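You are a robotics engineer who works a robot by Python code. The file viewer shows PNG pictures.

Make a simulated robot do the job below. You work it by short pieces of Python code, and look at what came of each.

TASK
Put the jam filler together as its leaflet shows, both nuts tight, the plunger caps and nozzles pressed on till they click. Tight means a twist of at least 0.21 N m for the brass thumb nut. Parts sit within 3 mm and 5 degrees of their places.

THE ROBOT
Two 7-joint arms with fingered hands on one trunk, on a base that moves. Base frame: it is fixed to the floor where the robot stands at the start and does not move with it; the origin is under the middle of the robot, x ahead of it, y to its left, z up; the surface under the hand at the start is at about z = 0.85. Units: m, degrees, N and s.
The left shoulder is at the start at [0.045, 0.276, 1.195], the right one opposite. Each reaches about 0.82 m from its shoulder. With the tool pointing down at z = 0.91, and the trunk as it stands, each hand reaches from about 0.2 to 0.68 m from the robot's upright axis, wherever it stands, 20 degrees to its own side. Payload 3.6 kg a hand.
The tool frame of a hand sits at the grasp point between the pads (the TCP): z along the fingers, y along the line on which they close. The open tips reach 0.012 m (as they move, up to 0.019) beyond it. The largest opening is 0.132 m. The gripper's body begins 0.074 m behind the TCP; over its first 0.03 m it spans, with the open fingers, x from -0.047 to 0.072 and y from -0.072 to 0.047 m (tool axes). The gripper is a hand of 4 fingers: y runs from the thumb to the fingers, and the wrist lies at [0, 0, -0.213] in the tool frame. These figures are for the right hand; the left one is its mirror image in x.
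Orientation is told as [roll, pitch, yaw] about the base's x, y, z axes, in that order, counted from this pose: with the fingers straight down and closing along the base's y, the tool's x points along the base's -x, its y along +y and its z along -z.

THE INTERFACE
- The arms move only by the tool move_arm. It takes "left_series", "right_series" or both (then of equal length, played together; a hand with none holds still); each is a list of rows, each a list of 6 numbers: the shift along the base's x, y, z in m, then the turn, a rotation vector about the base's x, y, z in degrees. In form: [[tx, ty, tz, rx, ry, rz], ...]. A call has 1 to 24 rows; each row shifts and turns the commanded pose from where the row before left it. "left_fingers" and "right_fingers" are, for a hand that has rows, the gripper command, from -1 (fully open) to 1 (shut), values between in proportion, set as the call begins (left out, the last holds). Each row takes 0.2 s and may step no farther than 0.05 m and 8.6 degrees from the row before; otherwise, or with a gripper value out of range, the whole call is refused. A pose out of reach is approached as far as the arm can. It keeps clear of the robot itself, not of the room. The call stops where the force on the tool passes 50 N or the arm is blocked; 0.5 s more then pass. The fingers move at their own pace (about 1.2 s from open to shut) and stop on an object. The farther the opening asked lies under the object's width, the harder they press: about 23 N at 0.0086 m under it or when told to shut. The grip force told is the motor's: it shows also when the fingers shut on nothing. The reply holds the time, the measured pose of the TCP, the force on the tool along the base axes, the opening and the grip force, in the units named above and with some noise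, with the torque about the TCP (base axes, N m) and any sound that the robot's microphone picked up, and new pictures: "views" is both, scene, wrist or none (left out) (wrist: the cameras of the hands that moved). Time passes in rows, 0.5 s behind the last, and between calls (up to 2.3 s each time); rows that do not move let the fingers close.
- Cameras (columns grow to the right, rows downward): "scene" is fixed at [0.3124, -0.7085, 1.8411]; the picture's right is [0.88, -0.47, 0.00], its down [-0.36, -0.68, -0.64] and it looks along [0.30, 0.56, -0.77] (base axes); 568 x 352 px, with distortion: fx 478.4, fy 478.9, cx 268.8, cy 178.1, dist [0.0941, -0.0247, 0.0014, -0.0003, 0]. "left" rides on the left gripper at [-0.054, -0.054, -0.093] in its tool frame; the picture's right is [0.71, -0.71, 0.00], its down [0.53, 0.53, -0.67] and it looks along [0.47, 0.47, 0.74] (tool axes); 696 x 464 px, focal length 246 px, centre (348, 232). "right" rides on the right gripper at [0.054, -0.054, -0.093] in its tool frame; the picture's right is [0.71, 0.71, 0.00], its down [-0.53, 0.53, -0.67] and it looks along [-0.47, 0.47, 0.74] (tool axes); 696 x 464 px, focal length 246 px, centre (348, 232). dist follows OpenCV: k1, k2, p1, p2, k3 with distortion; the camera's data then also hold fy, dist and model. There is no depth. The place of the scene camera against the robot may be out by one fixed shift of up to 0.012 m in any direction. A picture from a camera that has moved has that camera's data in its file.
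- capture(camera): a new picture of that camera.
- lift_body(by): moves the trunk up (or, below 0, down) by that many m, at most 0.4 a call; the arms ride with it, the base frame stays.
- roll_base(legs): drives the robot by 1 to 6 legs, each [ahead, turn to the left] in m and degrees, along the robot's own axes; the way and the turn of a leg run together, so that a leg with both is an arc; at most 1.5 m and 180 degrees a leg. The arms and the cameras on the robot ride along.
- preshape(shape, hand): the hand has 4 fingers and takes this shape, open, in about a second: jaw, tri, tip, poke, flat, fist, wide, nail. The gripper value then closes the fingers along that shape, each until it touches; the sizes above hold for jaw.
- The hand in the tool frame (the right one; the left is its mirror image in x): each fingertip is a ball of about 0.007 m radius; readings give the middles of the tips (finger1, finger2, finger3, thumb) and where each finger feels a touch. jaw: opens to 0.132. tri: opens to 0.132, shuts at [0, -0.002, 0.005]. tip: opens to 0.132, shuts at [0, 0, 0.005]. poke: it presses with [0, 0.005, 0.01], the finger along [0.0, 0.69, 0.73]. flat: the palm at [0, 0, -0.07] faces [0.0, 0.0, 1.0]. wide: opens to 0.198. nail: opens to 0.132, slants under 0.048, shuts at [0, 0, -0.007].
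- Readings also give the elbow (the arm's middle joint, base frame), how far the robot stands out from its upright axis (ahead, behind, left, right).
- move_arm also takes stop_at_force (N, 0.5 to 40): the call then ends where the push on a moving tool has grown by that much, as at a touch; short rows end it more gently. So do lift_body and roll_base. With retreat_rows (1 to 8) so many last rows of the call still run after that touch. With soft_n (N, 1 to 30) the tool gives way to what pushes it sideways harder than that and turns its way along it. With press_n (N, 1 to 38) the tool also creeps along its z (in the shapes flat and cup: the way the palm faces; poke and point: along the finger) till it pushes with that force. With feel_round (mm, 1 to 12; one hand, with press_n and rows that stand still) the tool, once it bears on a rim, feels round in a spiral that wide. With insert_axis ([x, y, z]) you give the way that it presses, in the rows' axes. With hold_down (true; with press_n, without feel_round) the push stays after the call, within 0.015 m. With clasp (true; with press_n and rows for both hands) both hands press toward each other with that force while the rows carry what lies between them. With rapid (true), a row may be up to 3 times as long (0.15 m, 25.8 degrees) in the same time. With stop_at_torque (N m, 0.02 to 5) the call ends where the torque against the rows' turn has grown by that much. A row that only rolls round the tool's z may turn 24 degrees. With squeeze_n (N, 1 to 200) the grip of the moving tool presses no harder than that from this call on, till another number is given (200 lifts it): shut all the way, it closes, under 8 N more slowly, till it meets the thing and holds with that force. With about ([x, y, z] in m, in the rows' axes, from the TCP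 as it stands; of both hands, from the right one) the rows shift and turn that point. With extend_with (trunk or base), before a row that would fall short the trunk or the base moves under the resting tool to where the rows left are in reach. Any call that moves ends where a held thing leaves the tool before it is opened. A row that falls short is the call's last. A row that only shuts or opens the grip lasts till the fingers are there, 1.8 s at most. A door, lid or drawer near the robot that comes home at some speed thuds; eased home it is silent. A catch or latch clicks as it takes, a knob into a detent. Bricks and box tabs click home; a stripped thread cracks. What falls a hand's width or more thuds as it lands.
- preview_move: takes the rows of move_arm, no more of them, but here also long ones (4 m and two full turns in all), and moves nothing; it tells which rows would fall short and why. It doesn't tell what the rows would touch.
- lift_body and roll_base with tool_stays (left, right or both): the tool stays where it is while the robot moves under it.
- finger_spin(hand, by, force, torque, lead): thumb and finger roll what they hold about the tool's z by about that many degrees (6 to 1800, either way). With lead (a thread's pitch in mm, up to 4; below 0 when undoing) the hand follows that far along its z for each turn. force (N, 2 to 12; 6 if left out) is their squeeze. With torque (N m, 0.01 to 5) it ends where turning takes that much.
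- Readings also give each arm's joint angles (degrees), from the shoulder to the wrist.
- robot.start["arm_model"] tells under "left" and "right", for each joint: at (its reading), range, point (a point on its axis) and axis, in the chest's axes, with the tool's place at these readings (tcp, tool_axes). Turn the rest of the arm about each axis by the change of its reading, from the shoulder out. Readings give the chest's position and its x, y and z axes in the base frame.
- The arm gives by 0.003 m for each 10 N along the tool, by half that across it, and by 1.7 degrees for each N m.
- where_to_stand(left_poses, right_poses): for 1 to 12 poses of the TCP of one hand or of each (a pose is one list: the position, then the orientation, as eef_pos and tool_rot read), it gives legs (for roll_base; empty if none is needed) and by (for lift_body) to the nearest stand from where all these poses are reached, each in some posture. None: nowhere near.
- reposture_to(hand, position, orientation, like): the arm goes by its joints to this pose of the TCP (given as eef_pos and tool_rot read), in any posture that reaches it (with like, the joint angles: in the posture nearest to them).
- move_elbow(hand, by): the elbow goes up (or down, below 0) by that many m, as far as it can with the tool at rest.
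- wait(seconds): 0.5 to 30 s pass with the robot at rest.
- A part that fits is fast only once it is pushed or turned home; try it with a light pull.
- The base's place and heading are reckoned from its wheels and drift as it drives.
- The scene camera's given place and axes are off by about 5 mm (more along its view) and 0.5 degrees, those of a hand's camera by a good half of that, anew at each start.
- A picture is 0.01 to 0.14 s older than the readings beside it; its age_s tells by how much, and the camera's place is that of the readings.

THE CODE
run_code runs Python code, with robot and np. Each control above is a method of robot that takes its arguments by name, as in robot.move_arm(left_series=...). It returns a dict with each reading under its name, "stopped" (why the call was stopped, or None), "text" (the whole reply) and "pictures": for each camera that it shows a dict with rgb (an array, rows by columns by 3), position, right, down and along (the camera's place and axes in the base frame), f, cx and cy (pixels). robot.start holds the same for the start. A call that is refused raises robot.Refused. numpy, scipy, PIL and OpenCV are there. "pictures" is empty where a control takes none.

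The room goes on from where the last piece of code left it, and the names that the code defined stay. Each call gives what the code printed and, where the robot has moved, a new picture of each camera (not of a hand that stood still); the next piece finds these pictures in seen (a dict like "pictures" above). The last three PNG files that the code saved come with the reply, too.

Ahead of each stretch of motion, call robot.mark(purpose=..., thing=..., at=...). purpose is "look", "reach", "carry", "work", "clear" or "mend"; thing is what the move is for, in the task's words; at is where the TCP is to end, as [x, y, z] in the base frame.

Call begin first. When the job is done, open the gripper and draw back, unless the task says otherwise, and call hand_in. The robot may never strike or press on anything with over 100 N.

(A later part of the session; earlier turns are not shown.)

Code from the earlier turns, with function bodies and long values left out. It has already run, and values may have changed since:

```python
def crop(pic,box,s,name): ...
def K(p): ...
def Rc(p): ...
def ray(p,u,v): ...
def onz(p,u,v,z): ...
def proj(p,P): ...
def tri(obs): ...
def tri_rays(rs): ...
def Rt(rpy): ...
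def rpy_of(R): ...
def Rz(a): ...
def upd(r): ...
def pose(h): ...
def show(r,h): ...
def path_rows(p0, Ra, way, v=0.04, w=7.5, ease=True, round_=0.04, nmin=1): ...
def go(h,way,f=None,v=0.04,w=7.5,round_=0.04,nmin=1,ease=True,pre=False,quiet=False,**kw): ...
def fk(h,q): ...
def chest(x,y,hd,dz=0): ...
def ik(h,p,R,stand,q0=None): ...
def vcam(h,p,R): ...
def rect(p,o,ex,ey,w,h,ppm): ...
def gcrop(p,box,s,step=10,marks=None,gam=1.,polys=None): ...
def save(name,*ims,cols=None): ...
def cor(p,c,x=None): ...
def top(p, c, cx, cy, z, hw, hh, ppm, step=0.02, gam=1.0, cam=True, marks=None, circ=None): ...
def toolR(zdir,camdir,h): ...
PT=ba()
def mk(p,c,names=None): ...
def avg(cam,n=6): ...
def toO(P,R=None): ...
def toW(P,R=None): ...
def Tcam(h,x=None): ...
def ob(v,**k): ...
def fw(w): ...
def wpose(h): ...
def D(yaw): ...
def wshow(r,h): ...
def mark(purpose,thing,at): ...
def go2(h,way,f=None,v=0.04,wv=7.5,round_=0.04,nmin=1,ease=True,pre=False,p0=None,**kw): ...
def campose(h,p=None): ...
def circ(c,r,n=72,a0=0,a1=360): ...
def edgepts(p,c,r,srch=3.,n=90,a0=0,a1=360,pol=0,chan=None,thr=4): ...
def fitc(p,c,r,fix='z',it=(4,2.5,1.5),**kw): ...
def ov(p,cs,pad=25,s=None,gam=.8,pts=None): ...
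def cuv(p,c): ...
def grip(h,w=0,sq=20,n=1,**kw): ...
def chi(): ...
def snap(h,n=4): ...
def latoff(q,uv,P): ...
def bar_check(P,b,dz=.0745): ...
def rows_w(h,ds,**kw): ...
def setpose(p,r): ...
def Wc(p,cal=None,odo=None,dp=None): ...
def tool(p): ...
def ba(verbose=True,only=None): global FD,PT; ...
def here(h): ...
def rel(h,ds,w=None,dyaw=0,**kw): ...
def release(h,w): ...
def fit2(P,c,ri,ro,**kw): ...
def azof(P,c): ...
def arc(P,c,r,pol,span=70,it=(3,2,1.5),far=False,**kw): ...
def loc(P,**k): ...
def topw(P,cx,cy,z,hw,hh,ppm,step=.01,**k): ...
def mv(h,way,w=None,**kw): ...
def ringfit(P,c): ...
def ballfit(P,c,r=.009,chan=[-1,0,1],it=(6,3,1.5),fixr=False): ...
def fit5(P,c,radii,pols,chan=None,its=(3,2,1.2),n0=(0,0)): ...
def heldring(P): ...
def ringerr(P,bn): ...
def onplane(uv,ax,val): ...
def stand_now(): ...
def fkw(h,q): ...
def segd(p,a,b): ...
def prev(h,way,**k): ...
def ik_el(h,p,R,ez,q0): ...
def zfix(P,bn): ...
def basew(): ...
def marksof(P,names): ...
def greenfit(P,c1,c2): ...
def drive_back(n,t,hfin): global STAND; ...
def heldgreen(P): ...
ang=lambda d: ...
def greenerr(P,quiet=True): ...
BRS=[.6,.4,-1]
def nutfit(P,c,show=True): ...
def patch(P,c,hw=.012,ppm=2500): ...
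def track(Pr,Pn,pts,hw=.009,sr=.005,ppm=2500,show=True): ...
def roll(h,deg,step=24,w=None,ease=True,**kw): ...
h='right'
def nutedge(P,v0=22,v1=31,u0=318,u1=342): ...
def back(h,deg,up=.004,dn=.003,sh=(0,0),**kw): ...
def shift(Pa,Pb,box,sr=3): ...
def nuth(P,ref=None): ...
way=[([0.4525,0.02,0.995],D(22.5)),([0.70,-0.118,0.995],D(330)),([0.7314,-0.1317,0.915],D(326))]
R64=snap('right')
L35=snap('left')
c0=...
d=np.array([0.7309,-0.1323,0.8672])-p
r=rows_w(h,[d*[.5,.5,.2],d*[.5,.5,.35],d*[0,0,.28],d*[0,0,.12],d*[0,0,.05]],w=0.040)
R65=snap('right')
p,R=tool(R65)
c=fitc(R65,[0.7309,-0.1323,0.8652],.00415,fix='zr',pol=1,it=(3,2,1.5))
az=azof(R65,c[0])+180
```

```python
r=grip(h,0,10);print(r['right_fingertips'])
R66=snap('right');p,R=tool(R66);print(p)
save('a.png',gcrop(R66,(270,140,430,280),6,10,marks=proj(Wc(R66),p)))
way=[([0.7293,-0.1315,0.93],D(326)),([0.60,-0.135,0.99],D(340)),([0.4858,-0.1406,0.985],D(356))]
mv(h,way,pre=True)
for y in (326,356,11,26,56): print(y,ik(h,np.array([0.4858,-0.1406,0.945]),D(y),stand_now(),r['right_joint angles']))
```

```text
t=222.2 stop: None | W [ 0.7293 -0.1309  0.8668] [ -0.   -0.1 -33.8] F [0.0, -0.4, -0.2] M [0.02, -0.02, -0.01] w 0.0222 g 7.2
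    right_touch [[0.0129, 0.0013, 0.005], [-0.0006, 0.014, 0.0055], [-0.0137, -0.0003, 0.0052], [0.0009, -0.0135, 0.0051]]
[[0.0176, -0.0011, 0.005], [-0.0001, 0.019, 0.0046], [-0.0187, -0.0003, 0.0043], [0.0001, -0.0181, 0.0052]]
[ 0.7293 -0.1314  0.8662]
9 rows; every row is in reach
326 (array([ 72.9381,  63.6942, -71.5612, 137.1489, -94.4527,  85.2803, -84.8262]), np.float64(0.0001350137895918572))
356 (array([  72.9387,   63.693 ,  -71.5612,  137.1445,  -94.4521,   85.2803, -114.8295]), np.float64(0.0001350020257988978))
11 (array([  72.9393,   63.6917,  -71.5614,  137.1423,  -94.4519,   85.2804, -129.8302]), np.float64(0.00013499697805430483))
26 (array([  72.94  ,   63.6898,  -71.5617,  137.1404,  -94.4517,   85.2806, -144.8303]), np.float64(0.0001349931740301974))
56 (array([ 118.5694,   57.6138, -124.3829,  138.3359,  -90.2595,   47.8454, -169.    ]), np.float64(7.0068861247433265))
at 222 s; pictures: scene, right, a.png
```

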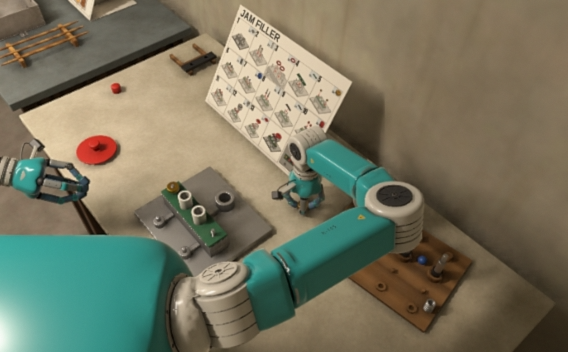

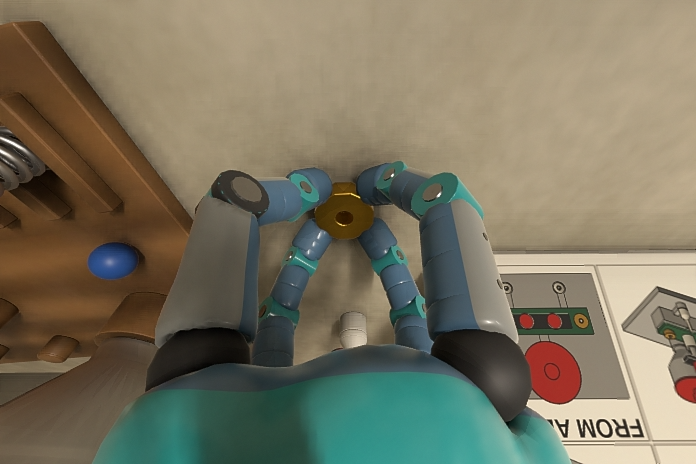

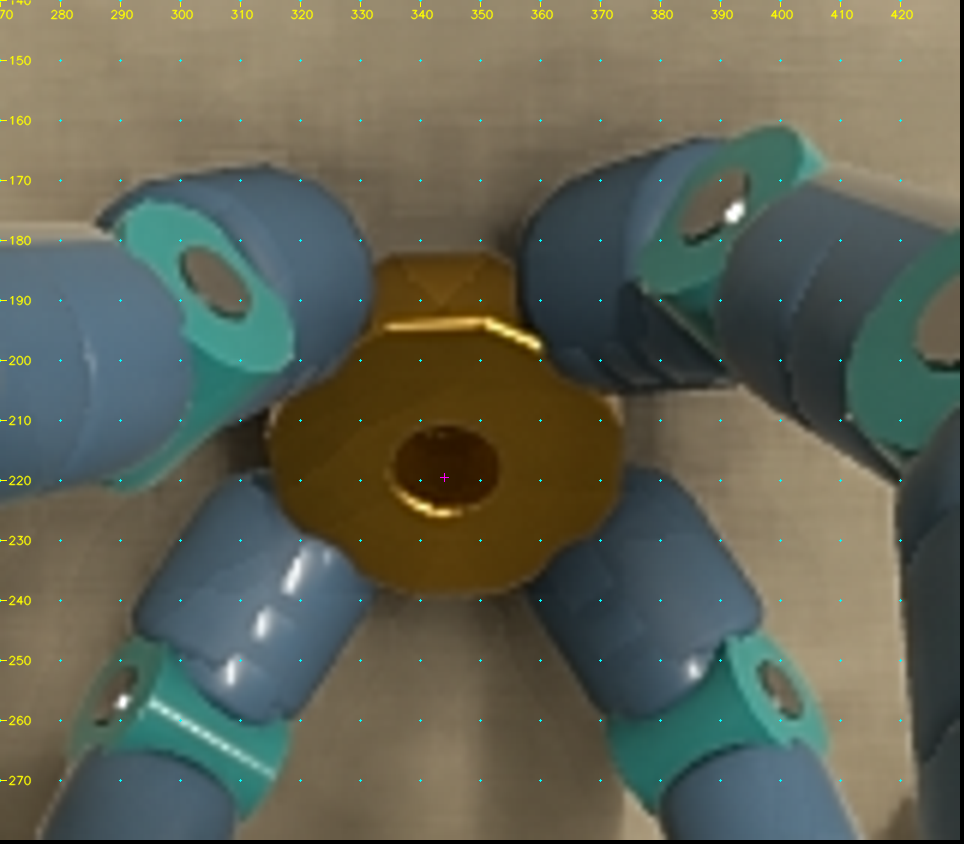

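```python
mark('carry','second brass nut onto the right stud',[0.4858,-0.1406,0.939])
way=[([0.7293,-0.1315,0.93],D(326)),([0.60,-0.137,0.99],D(338)),([0.4858,-0.1406,0.98],D(346))]
r=mv(h,way);print(r['right_joint angles'],r['right_elbow'],r['right_fingertips'])
R67=snap('right');L36=snap('left')
print(tool(R67)[0])
save('a.png',gcrop(R67,(270,110,430,260),6,10,marks=marksof(R67,['studR'])))
save('c.png',gcrop(L36,(335,95,435,185),10,10,gam=.8))
```

```text
t=224.5 stop: None | W [ 0.4867 -0.1425  0.9808] [  0.    0.  -14.5] F [0.2, 0.0, 0.2] M [0.04, 0.0, -0.01] w 0.0224 g 6.8
    right_touch [[0.0134, 0.0012, 0.0048], [-0.0013, 0.0138, 0.0047], [-0.0139, -0.0014, 0.0046], [0.0002, -0.0125, 0.0042]]
[75.4, 65.2, -66.9, 134.3, -88.2, 88.3, -109.9] [0.7206, -0.3086, 1.2032] [[0.0176, -0.0011, 0.005], [0.0008, 0.0176, 0.0054], [-0.0187, -0.0003, 0.0043], [0.0001, -0.0181, 0.0052]]
[ 0.4869 -0.142   0.9803]
at 224 s; pictures: scene, right, a.png, c.png
```

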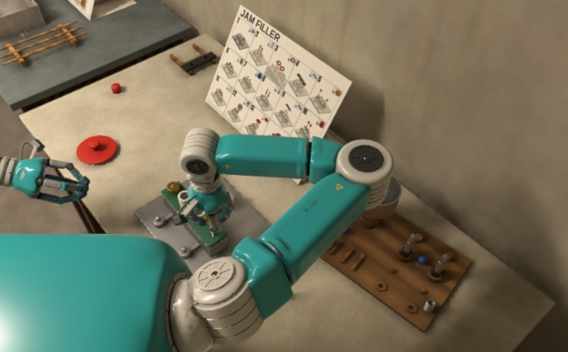

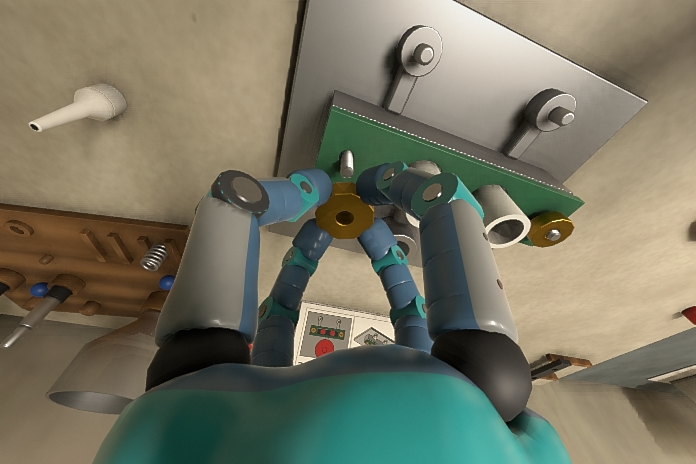

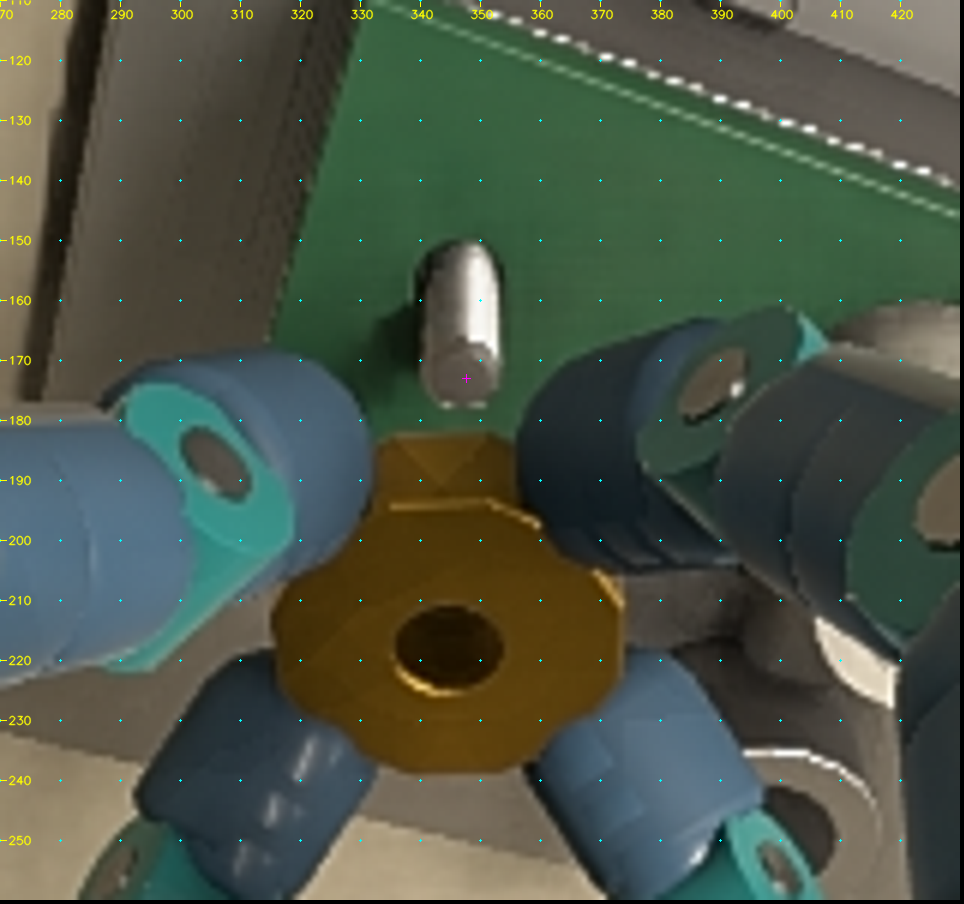

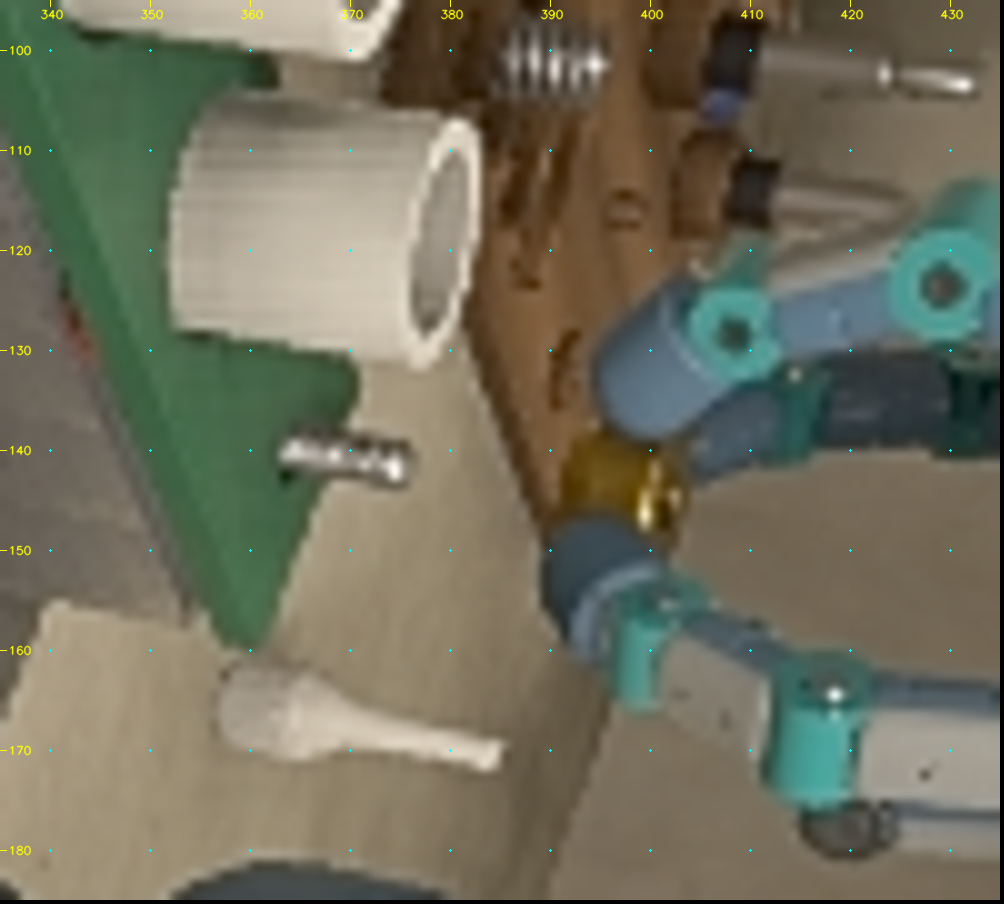

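```python
save('a.png',gcrop(R67,(395,20,455,80),8,10,marks=marksof(R67,['spigR'])),gcrop(R67,(535,85,595,145),8,10,marks=marksof(R67,['spigL'])),gcrop(R67,(475,200,535,260),8,10,marks=marksof(R67,['bt1'])),gcrop(R67,(325,150,385,210),8,10,marks=marksof(R67,['studR'])),cols=2)
print(PT['spigR'],PT['spigL'],PT['bt1'],PT['studR'])
```

```text
[ 0.4169 -0.127   0.8934] [ 0.3949 -0.0194  0.8944] [ 0.4642 -0.0325  0.9509] [ 0.4858 -0.1406  0.9362]
at 224 s; pictures: a.png
```

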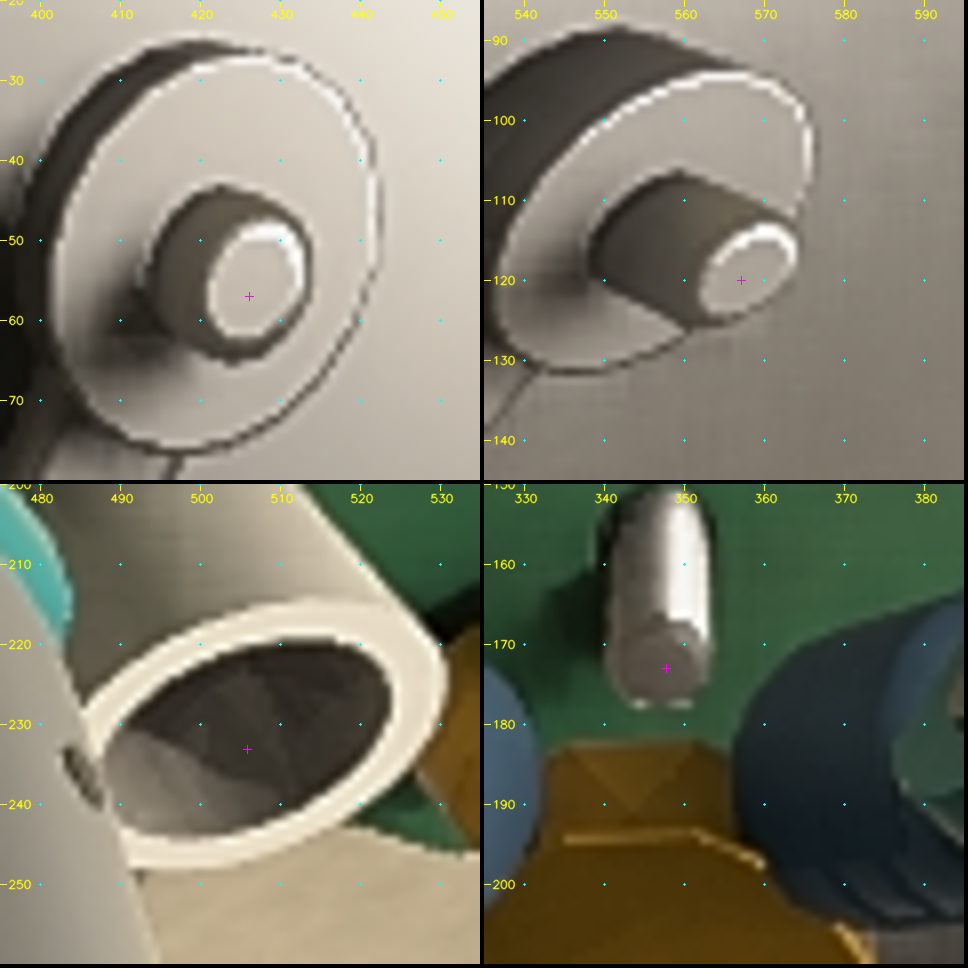

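```python
loc(R67,spigR=(426.9,55.0),spigL=(567.9,118.6),bt1=(505.7,232.3),studR=(346.9,172.4))
p,R=tool(R67);q=Wc(R67)
s=onz(q,346.9,172.4,0.9362);n=onz(q,344.7,218.2,p[2]-.0011)
nb=n+R[:,2]*0.014
print('tool',p,'stud',s,'nut',n,'nut bottom',nb,'off',(s-nb)*1000)
NUT_T=R.T@(n-p);print(NUT_T)
d=s-nb;d[:2]*=.8;d[2]+=0.004
r=rows_w(h,[d*[.5,.5,.25],d*[.5,.5,.4],d*[0,0,.25],d*[0,0,.1]])
R68=snap('right');L37=snap('left')
print(tool(R68)[0])
save('a.png',gcrop(R68,(270,110,430,260),6,10,marks=marksof(R68,['studR'])))
save('c.png',gcrop(L37,(335,95,435,185),10,10,gam=.8))
```

```text
dp [ 0.6373  0.717  -0.2895] res [-0.8  0.2 -0.1  0.2  0.7  0.2  0.4 -0.5]
tool [ 0.4876 -0.1413  0.98  ] stud [ 0.4861 -0.1406  0.9362] nut [ 0.4875 -0.1411  0.9789] nut bottom [ 0.4875 -0.1411  0.9649] off [ -1.3523   0.4705 -28.7424]
[0.0002 0.0002 0.0011]
t=225.6 stop: None | W [ 0.4861 -0.1402  0.9547] [ -0.1  -0.1 -14. ] F [-0.5, 0.7, 0.4] M [-0.01, -0.01, -0.02] w 0.0224 g 6.6
    right_touch [[0.013, 0.0012, 0.0045], [-0.0006, 0.0133, 0.0044], [-0.0141, -0.0003, 0.0043], [0.0004, -0.0131, 0.0052]]
[ 0.4855 -0.1402  0.9546]
at 226 s; pictures: scene, right, a.png, c.png
```

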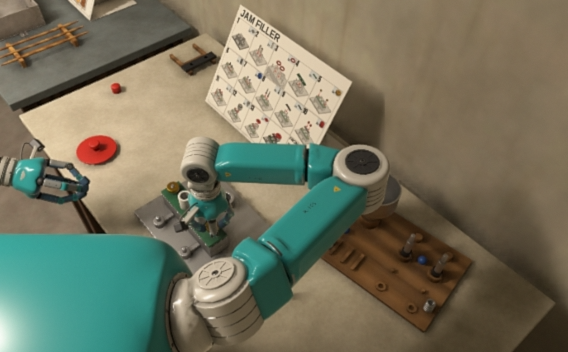

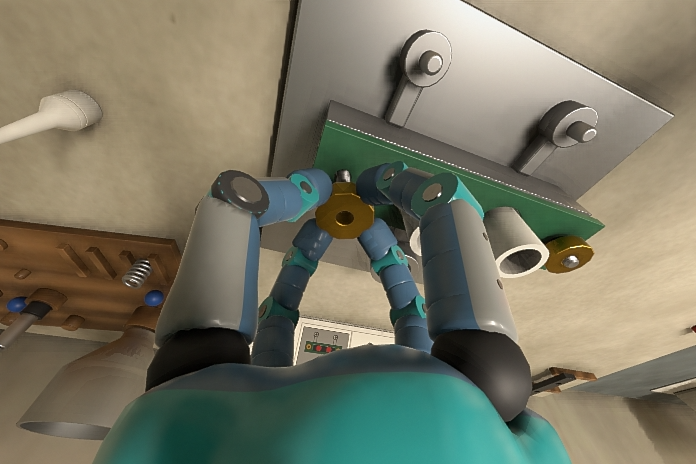

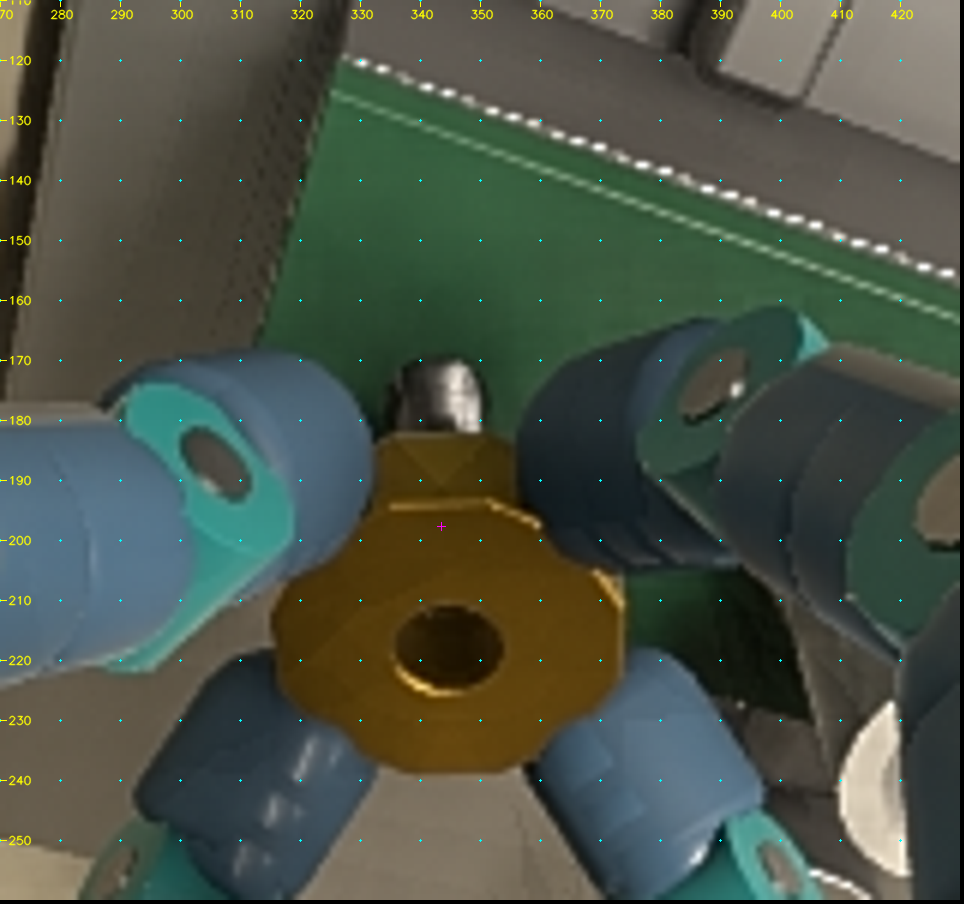

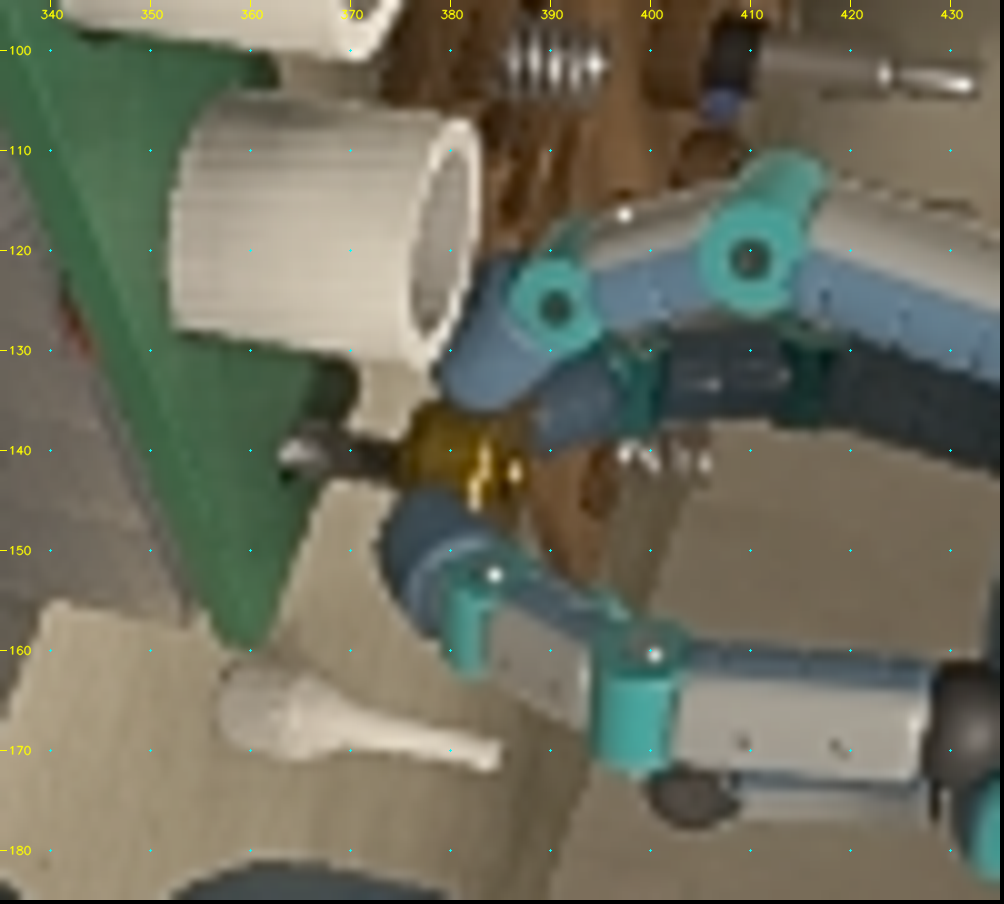

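```python
track(R67,R68,[PT['spigR'],PT['spigL'],np.r_[PT['spigR'][:2]+[.025,.005],.875],np.array([0.4642,-0.0325,0.951])])
p,R=tool(R68);nb=p+R@(NUT_T+[0,0,.014]);print(p,nb,(s-nb)*1000)
q=Wc(R68)
print(proj(q,np.r_[s[:2],.9183]),proj(Wc(R67),np.r_[s[:2],.9183]))
def circ(c,r): 
    a=np.linspace(0,2*np.pi,60);return np.array(c)+np.c_[r*np.cos(a),r*np.sin(a),0*a]
save('a.png',gcrop(R68,(320,155,370,205),14,10,polys=[proj(q,circ(np.r_[s[:2],.9183],.004))],gam=.7),gcrop(R67,(320,135,370,185),14,10,polys=[proj(Wc(R67),circ(np.r_[s[:2],.9183],.004))],gam=.7))
```

```text
track dp [0.48 0.61 1.21] ncc [0.9, 0.93, 0.83, 0.72] res [ 0.6 -0.1  0.   0.  -0.1  0.  -0.8  0.2]
[ 0.4859 -0.1396  0.9558] [ 0.4859 -0.1393  0.9407] [ 0.2758 -1.2748 -4.4656]
[[342.9868 178.5588]] [[346.8736 159.0373]]
at 226 s; pictures: a.png
```

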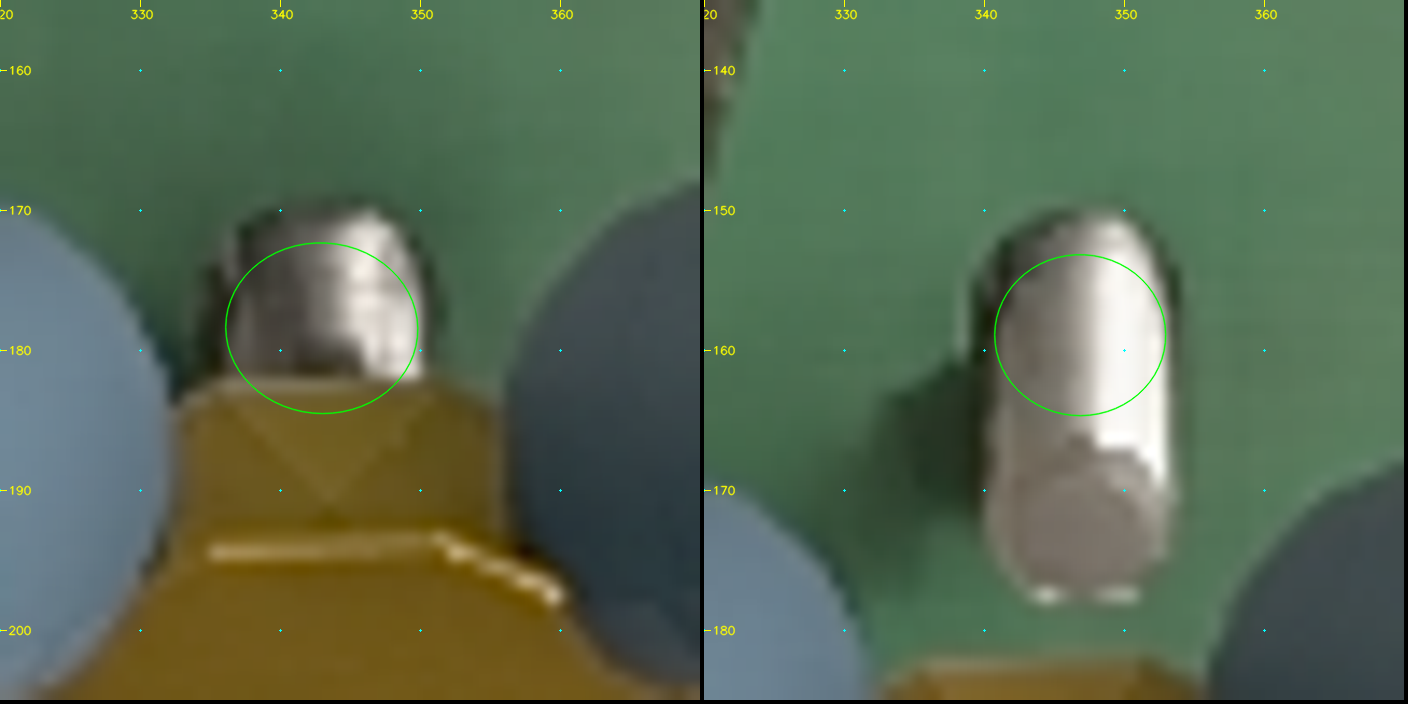

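```python
r=rows_w(h,[[.0005,-.001,0],[0,0,-.002]]+[[0,0,-.003]]*6,stop_at_force=3)
R69=snap('right');L38=snap('left')
print(tool(R69)[0])
save('a.png',gcrop(R69,(270,110,430,260),6,10,marks=marksof(R69,['studR'])))
save('c.png',gcrop(L38,(335,95,435,185),10,10,gam=.8))
```

```text
t=227.0 stop: stopped in row 4 (right hand): the force on the tool changed by as much as was asked; the commanded pose now lies on the row's line, as far along as the tool got | W [ 0.4847 -0.1393  0.9522] [ -0.1   0.  -13.9] F [-1.3, -1.5, -1.5] M [-0.03, 0.02, 0.0] w 0.0228 g 8.4
   > stopped in row 4 (right hand): the force on the tool changed by as much as was asked; the commanded pose now lies on the row's line, as far along as the tool got
    right_touch [[0.0118, 0.001, 0.0049], [-0.0012, 0.0141, 0.0056], [-0.0145, -0.0017, 0.0047], [0.0019, -0.0123, 0.0043]]
[ 0.4853 -0.1403  0.9525]
at 227 s; pictures: scene, a.png, c.png
```

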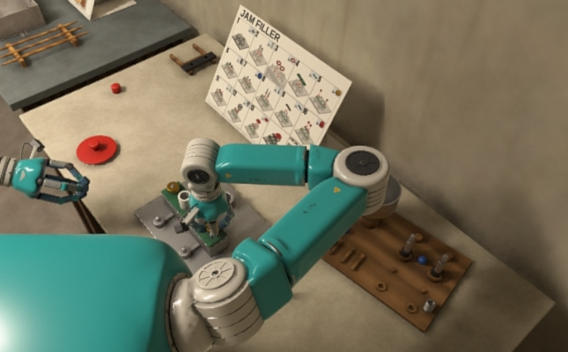

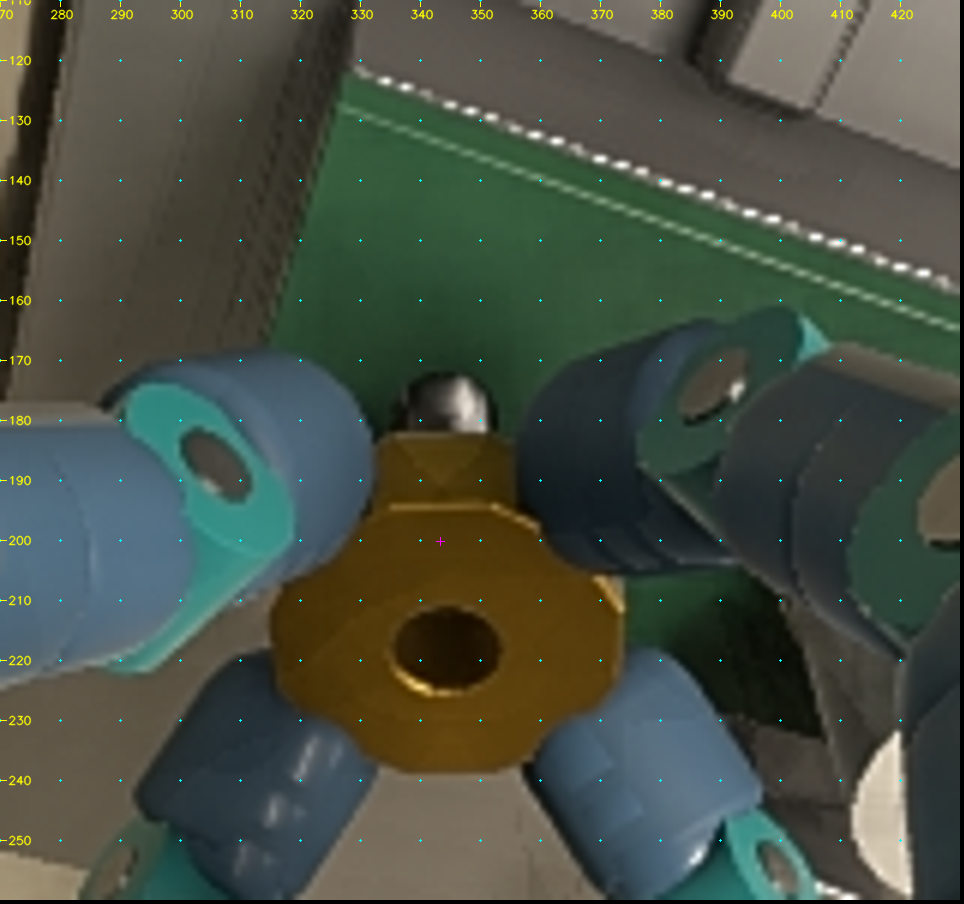

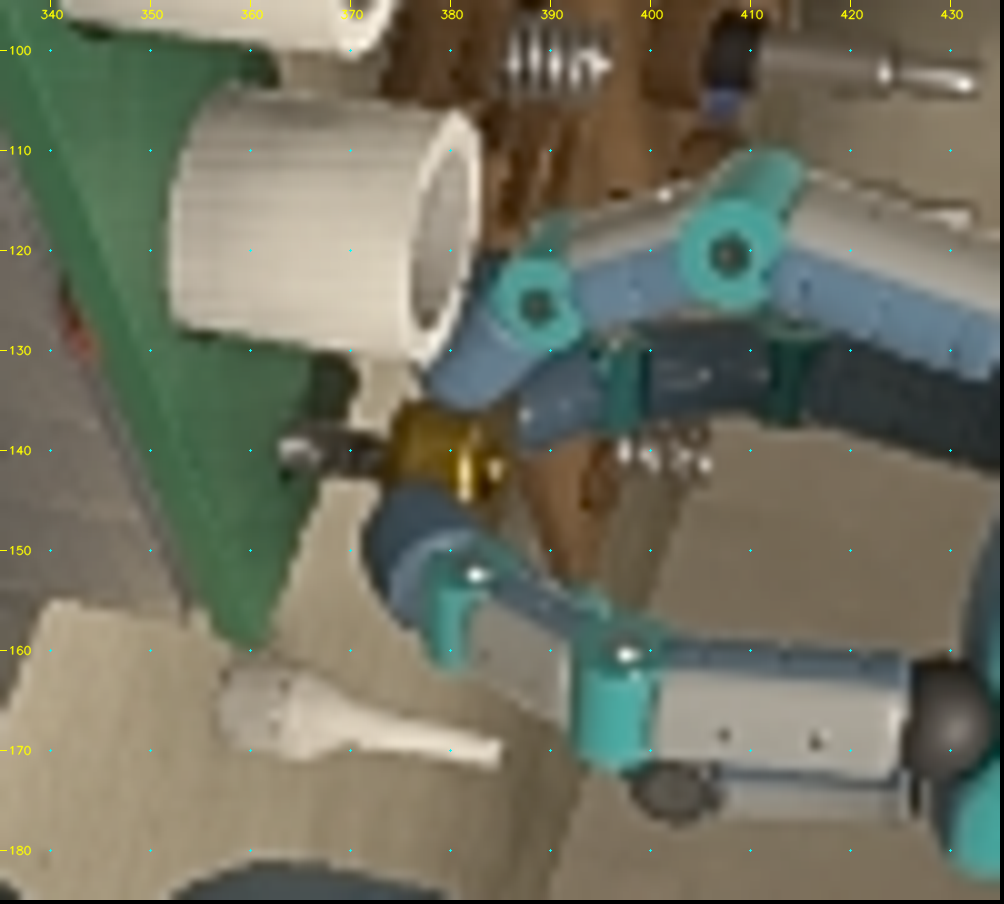

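```python
r=rows_w(h,[[-.0002,-.0003,-.001]]+[[0,0,-.003]]*6,stop_at_force=6)
R70=snap('right');L39=snap('left')
print(tool(R70)[0])
save('a.png',gcrop(R70,(270,110,430,260),6,10,marks=marksof(R70,['studR'])))
save('c.png',gcrop(L39,(335,95,435,185),10,10,gam=.8))
```

```text
t=229.0 stop: stopped in row 7 (right hand): the force on the tool changed by as much as was asked; the commanded pose now lies on the row's line, as far along as the tool got | W [ 0.485  -0.1407  0.9378] [  0.    0.  -13.9] F [-4.3, -0.7, 1.0] M [-0.02, 0.02, 0.04] w 0.0242 g 10.0
   > stopped in row 7 (right hand): the force on the tool changed by as much as was asked; the commanded pose now lies on the row's line, as far along as the tool got
    right_touch [[0.0147, 0.0013, 0.0049], [-0.0013, 0.014, 0.0046], [-0.0132, -0.0013, 0.0049], [0.0011, -0.0132, 0.0054]]
[ 0.4853 -0.1405  0.9385]
at 229 s; pictures: scene, right, a.png, c.png
```

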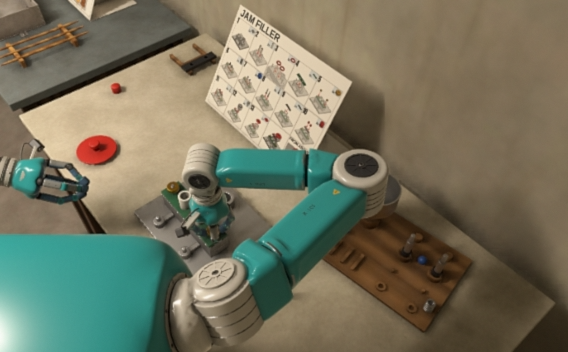

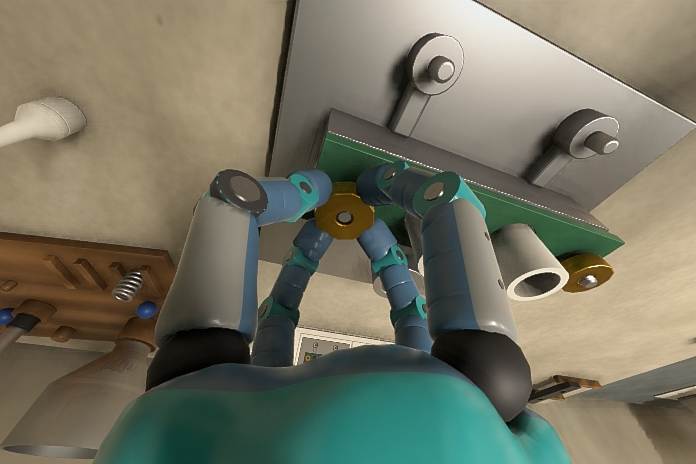

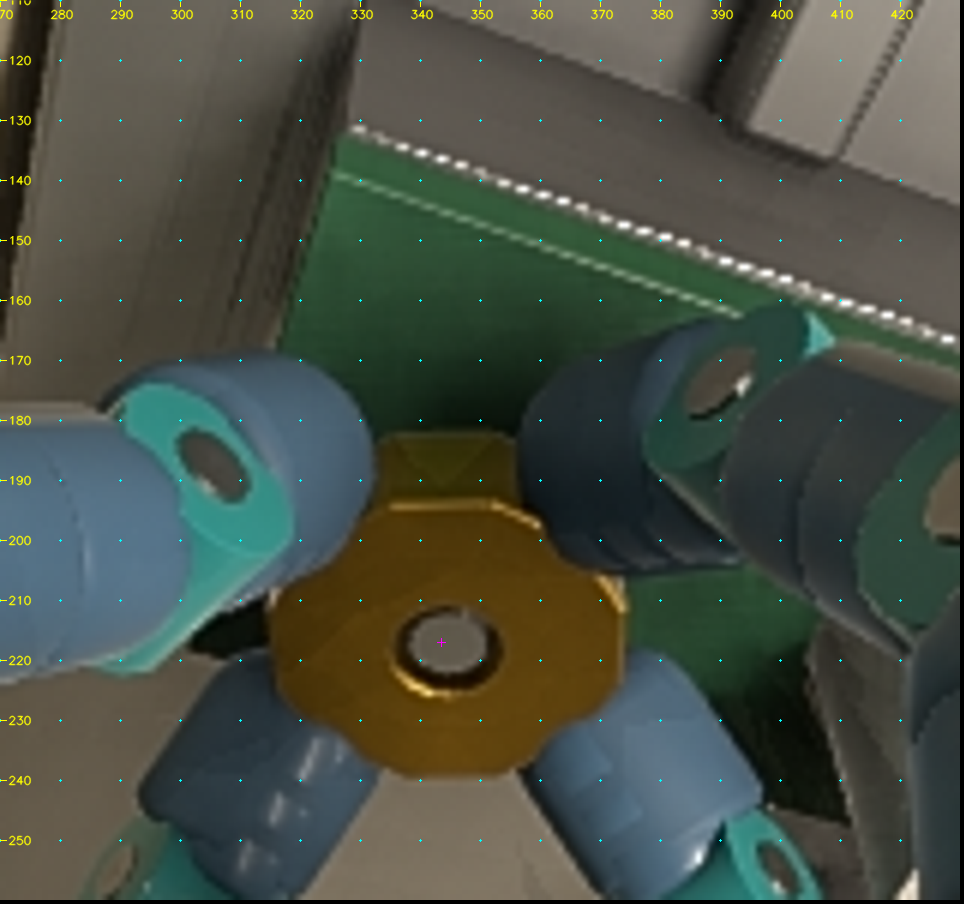

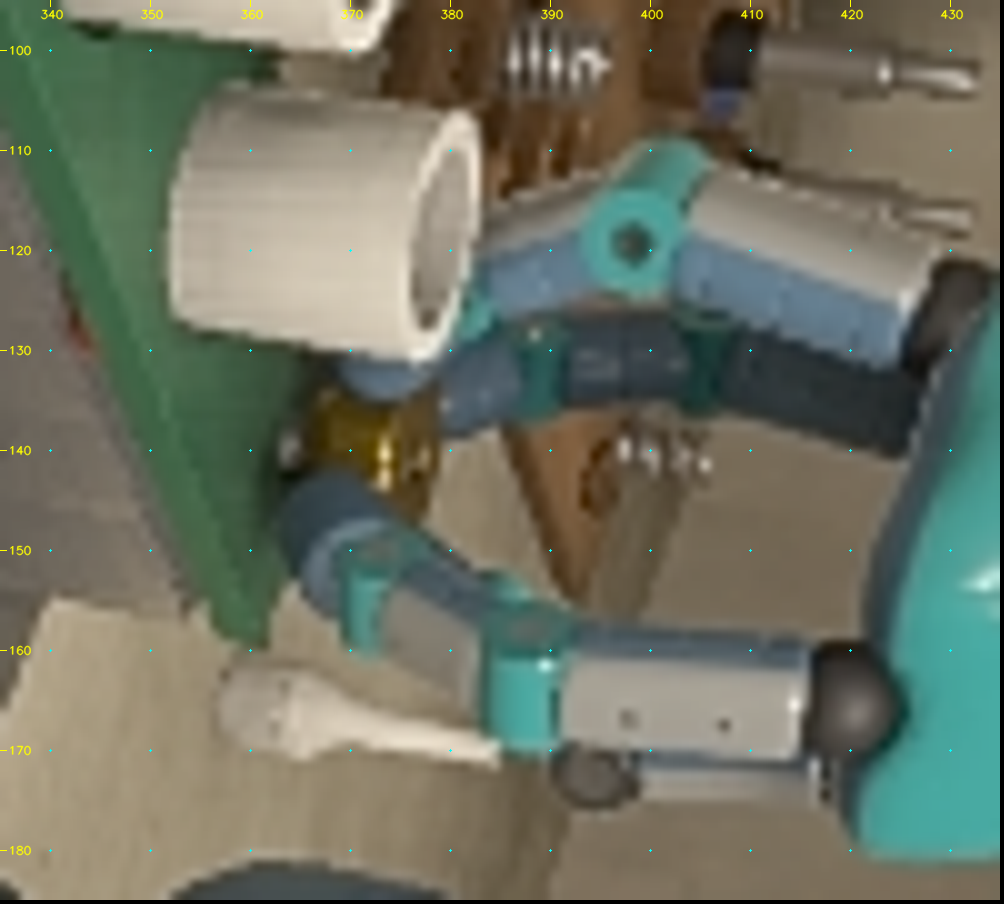

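```python
mark('work','brass nut on the right stud',[0.4858,-0.1406,0.948])
r=rows_w(h,[[-.0005,0,0,0,0,-6],[0,0,0,0,0,-15],[0,0,0,0,0,-12]],press_n=3)
r=release(h,0.034)
r=rows_w(h,[[0.0004,0,.007],[0.0004,0,.011]])
print(r['right_joint angles'])
q7=r['right_joint angles'][6]
r=roll(h,q7+158,w=0.013);print(r['right_joint angles'],r['right_fingertips'])
R71=snap('right');L40=snap('left')
p,R=tool(R71);print(p)
save('a.png',gcrop(R71,(270,110,430,260),6,10,marks=proj(Wc(R71),p+R[:,2]*(p[2]-.9365))))
save('c.png',gcrop(L40,(335,95,435,185),10,10,gam=.8))
```

```text
t=230.1 stop: None | W [ 0.4848 -0.1407  0.9376] [  0.1   0.1 -47.3] F [-1.3, 0.1, 2.2] M [0.01, 0.01, -0.01] w 0.0242 g 10.6
    right_touch [[0.0134, 0.0012, 0.0057], [-0.0003, 0.0138, 0.0046], [-0.0142, -0.0012, 0.0051], [0.0014, -0.013, 0.0047]]
t=231.4 stop: None | W [ 0.486  -0.1412  0.9376] [ -0.1   0.  -47.2] F [-0.2, -0.4, -0.1] M [-0.01, 0.02, 0.01] w 0.033 g 0.0
t=232.2 stop: None | W [ 0.4877 -0.144   0.9552] [ -0.1   0.1 -47.1] F [-0.5, 0.5, -0.1] M [0.0, 0.03, 0.04] w 0.0339 g 0.1
[70.8, 64.0, -66.9, 134.1, -93.0, 88.0, -77.4]
t=233.7 stop: None | W [ 0.4861 -0.1414  0.958 ] [-0.2  0.4 33.4] F [-0.2, -0.9, -0.2] M [-0.02, 0.03, -0.01] w 0.0142 g 0.0
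[72.1, 64.1, -68.1, 133.9, -92.2, 87.4, -157.9] [[0.0093, 0.0004, 0.0029], [-0.0008, 0.0095, 0.003], [-0.0107, 0.0008, 0.0028], [0.0004, -0.0108, 0.0038]]
[ 0.4868 -0.1419  0.9577]
at 234 s; pictures: scene, right, a.png, c.png
```

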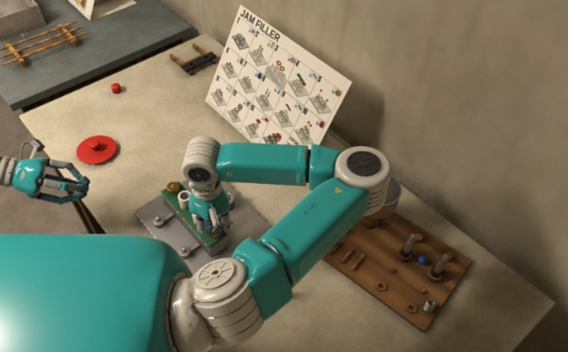

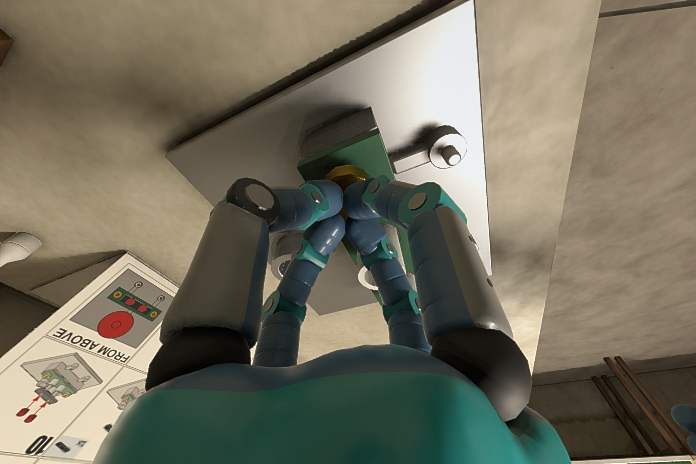

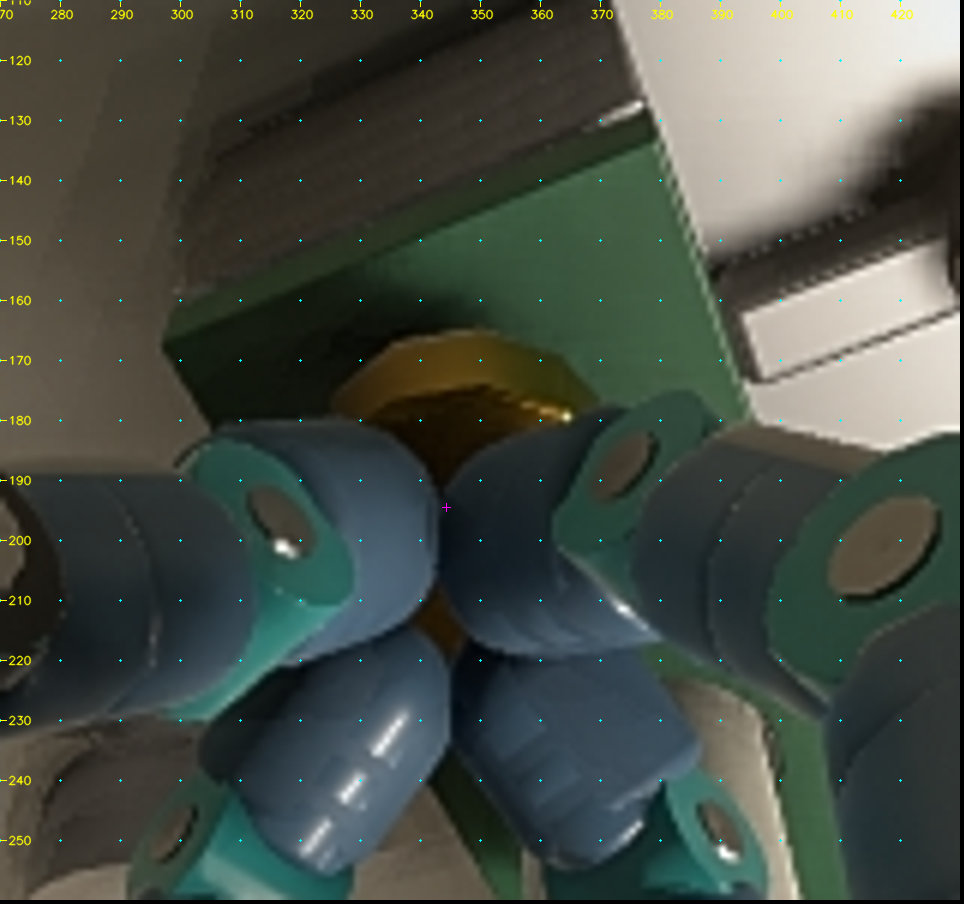

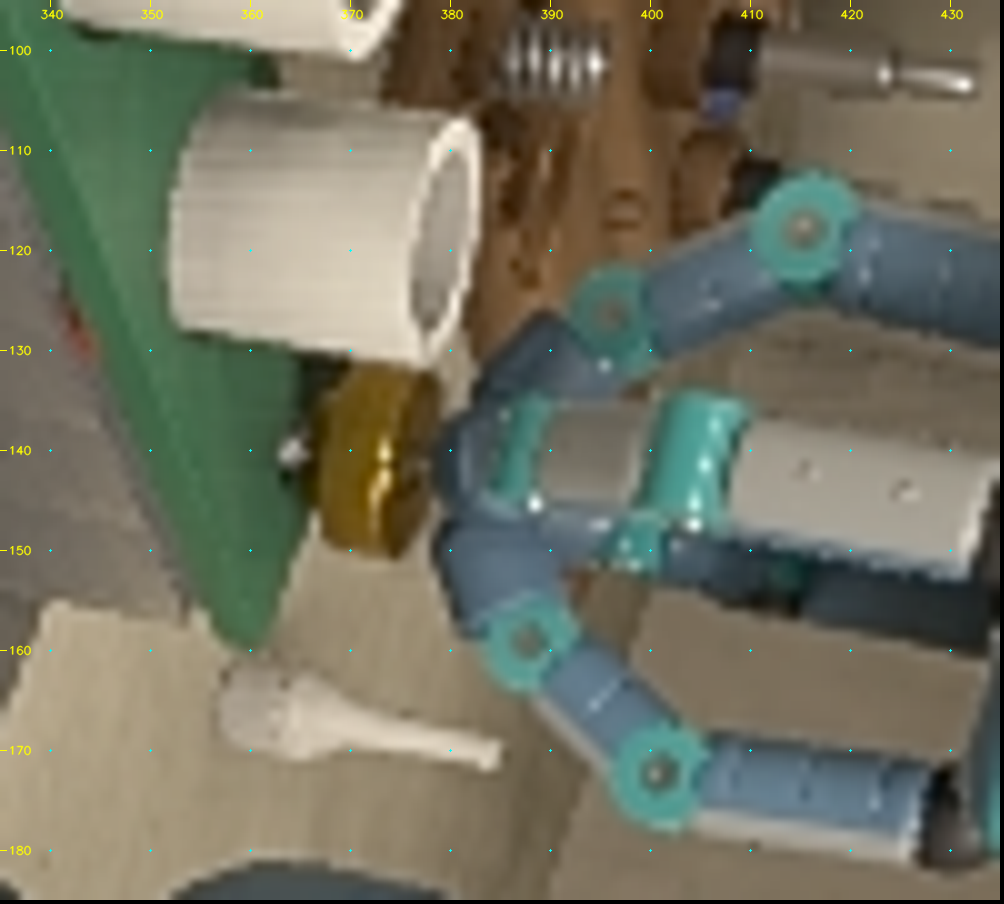

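```python
def nut2h(P,ref):
    a=shift(ref,P,(345,100,375,126))[0];n=shift(ref,P,(363,132,372,152),4)
    pl=shift(ref,P,(304,30,320,52))[0]-shift(ref,P,(285,28,302,50))[0];pr=shift(ref,P,(350,148,366,162),5)[0]-a
    return 'nut',round(n[0][0]-a[0],2),n[1],'plate L',pl,'R',pr
r=rows_w(h,[[-.0012,.0008,-.004],[0,0,-.003]])
r=roll(h,-318,press_n=8);print(r['right_fingertips'],r['right_joint angles'])
L41=snap('left',6);print(nut2h(L41,L40))
R72=snap('right')
p,R=tool(R72);print(p)
save('a.png',gcrop(R72,(290,150,400,260),8,10,marks=proj(Wc(R72),p+R[:,2]*(p[2]-.9365)),gam=.7))
save('c.png',gcrop(L40,(335,115,395,175),9,10,gam=.8),gcrop(L41,(335,115,395,175),9,10,gam=.8))
```

```text
t=234.4 stop: None | W [ 0.485  -0.1414  0.9513] [-0.2  0.3 33.3] F [-1.1, -0.2, 6.4] M [-0.06, 0.01, 0.05] w 0.0138 g 0.0
    right_touch [[0.0117, 0.0007, 0.0132], None, [-0.0122, -0.0008, 0.0127], [0.0016, -0.0144, 0.0136]]
t=238.3 stop: None | W [ 0.4856 -0.1409  0.9507] [ 0.1  0.3 75.5] F [-1.5, -0.3, 6.8] M [0.0, 0.03, 0.0] w 0.0128 g 0.0
    right_touch [None, [0.0002, 0.0107, 0.0138], [-0.0113, -0.0002, 0.0119], [-0.0024, -0.0146, 0.0138]]
[[0.013, 0.0004, 0.0052], [0.0, 0.0127, 0.0048], [-0.013, -0.0007, 0.0047], [-0.0002, -0.0144, 0.0048]] [60.4, 58.9, -55.4, 133.4, -96.3, 97.3, 159.2]
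('nut', np.float64(-0.25), 0.919, 'plate L', array([0.5, 0. ]), 'R', array([0.  , 0.25]))
[ 0.4852 -0.1412  0.9501]
at 238 s; pictures: scene, right, a.png, c.png
```

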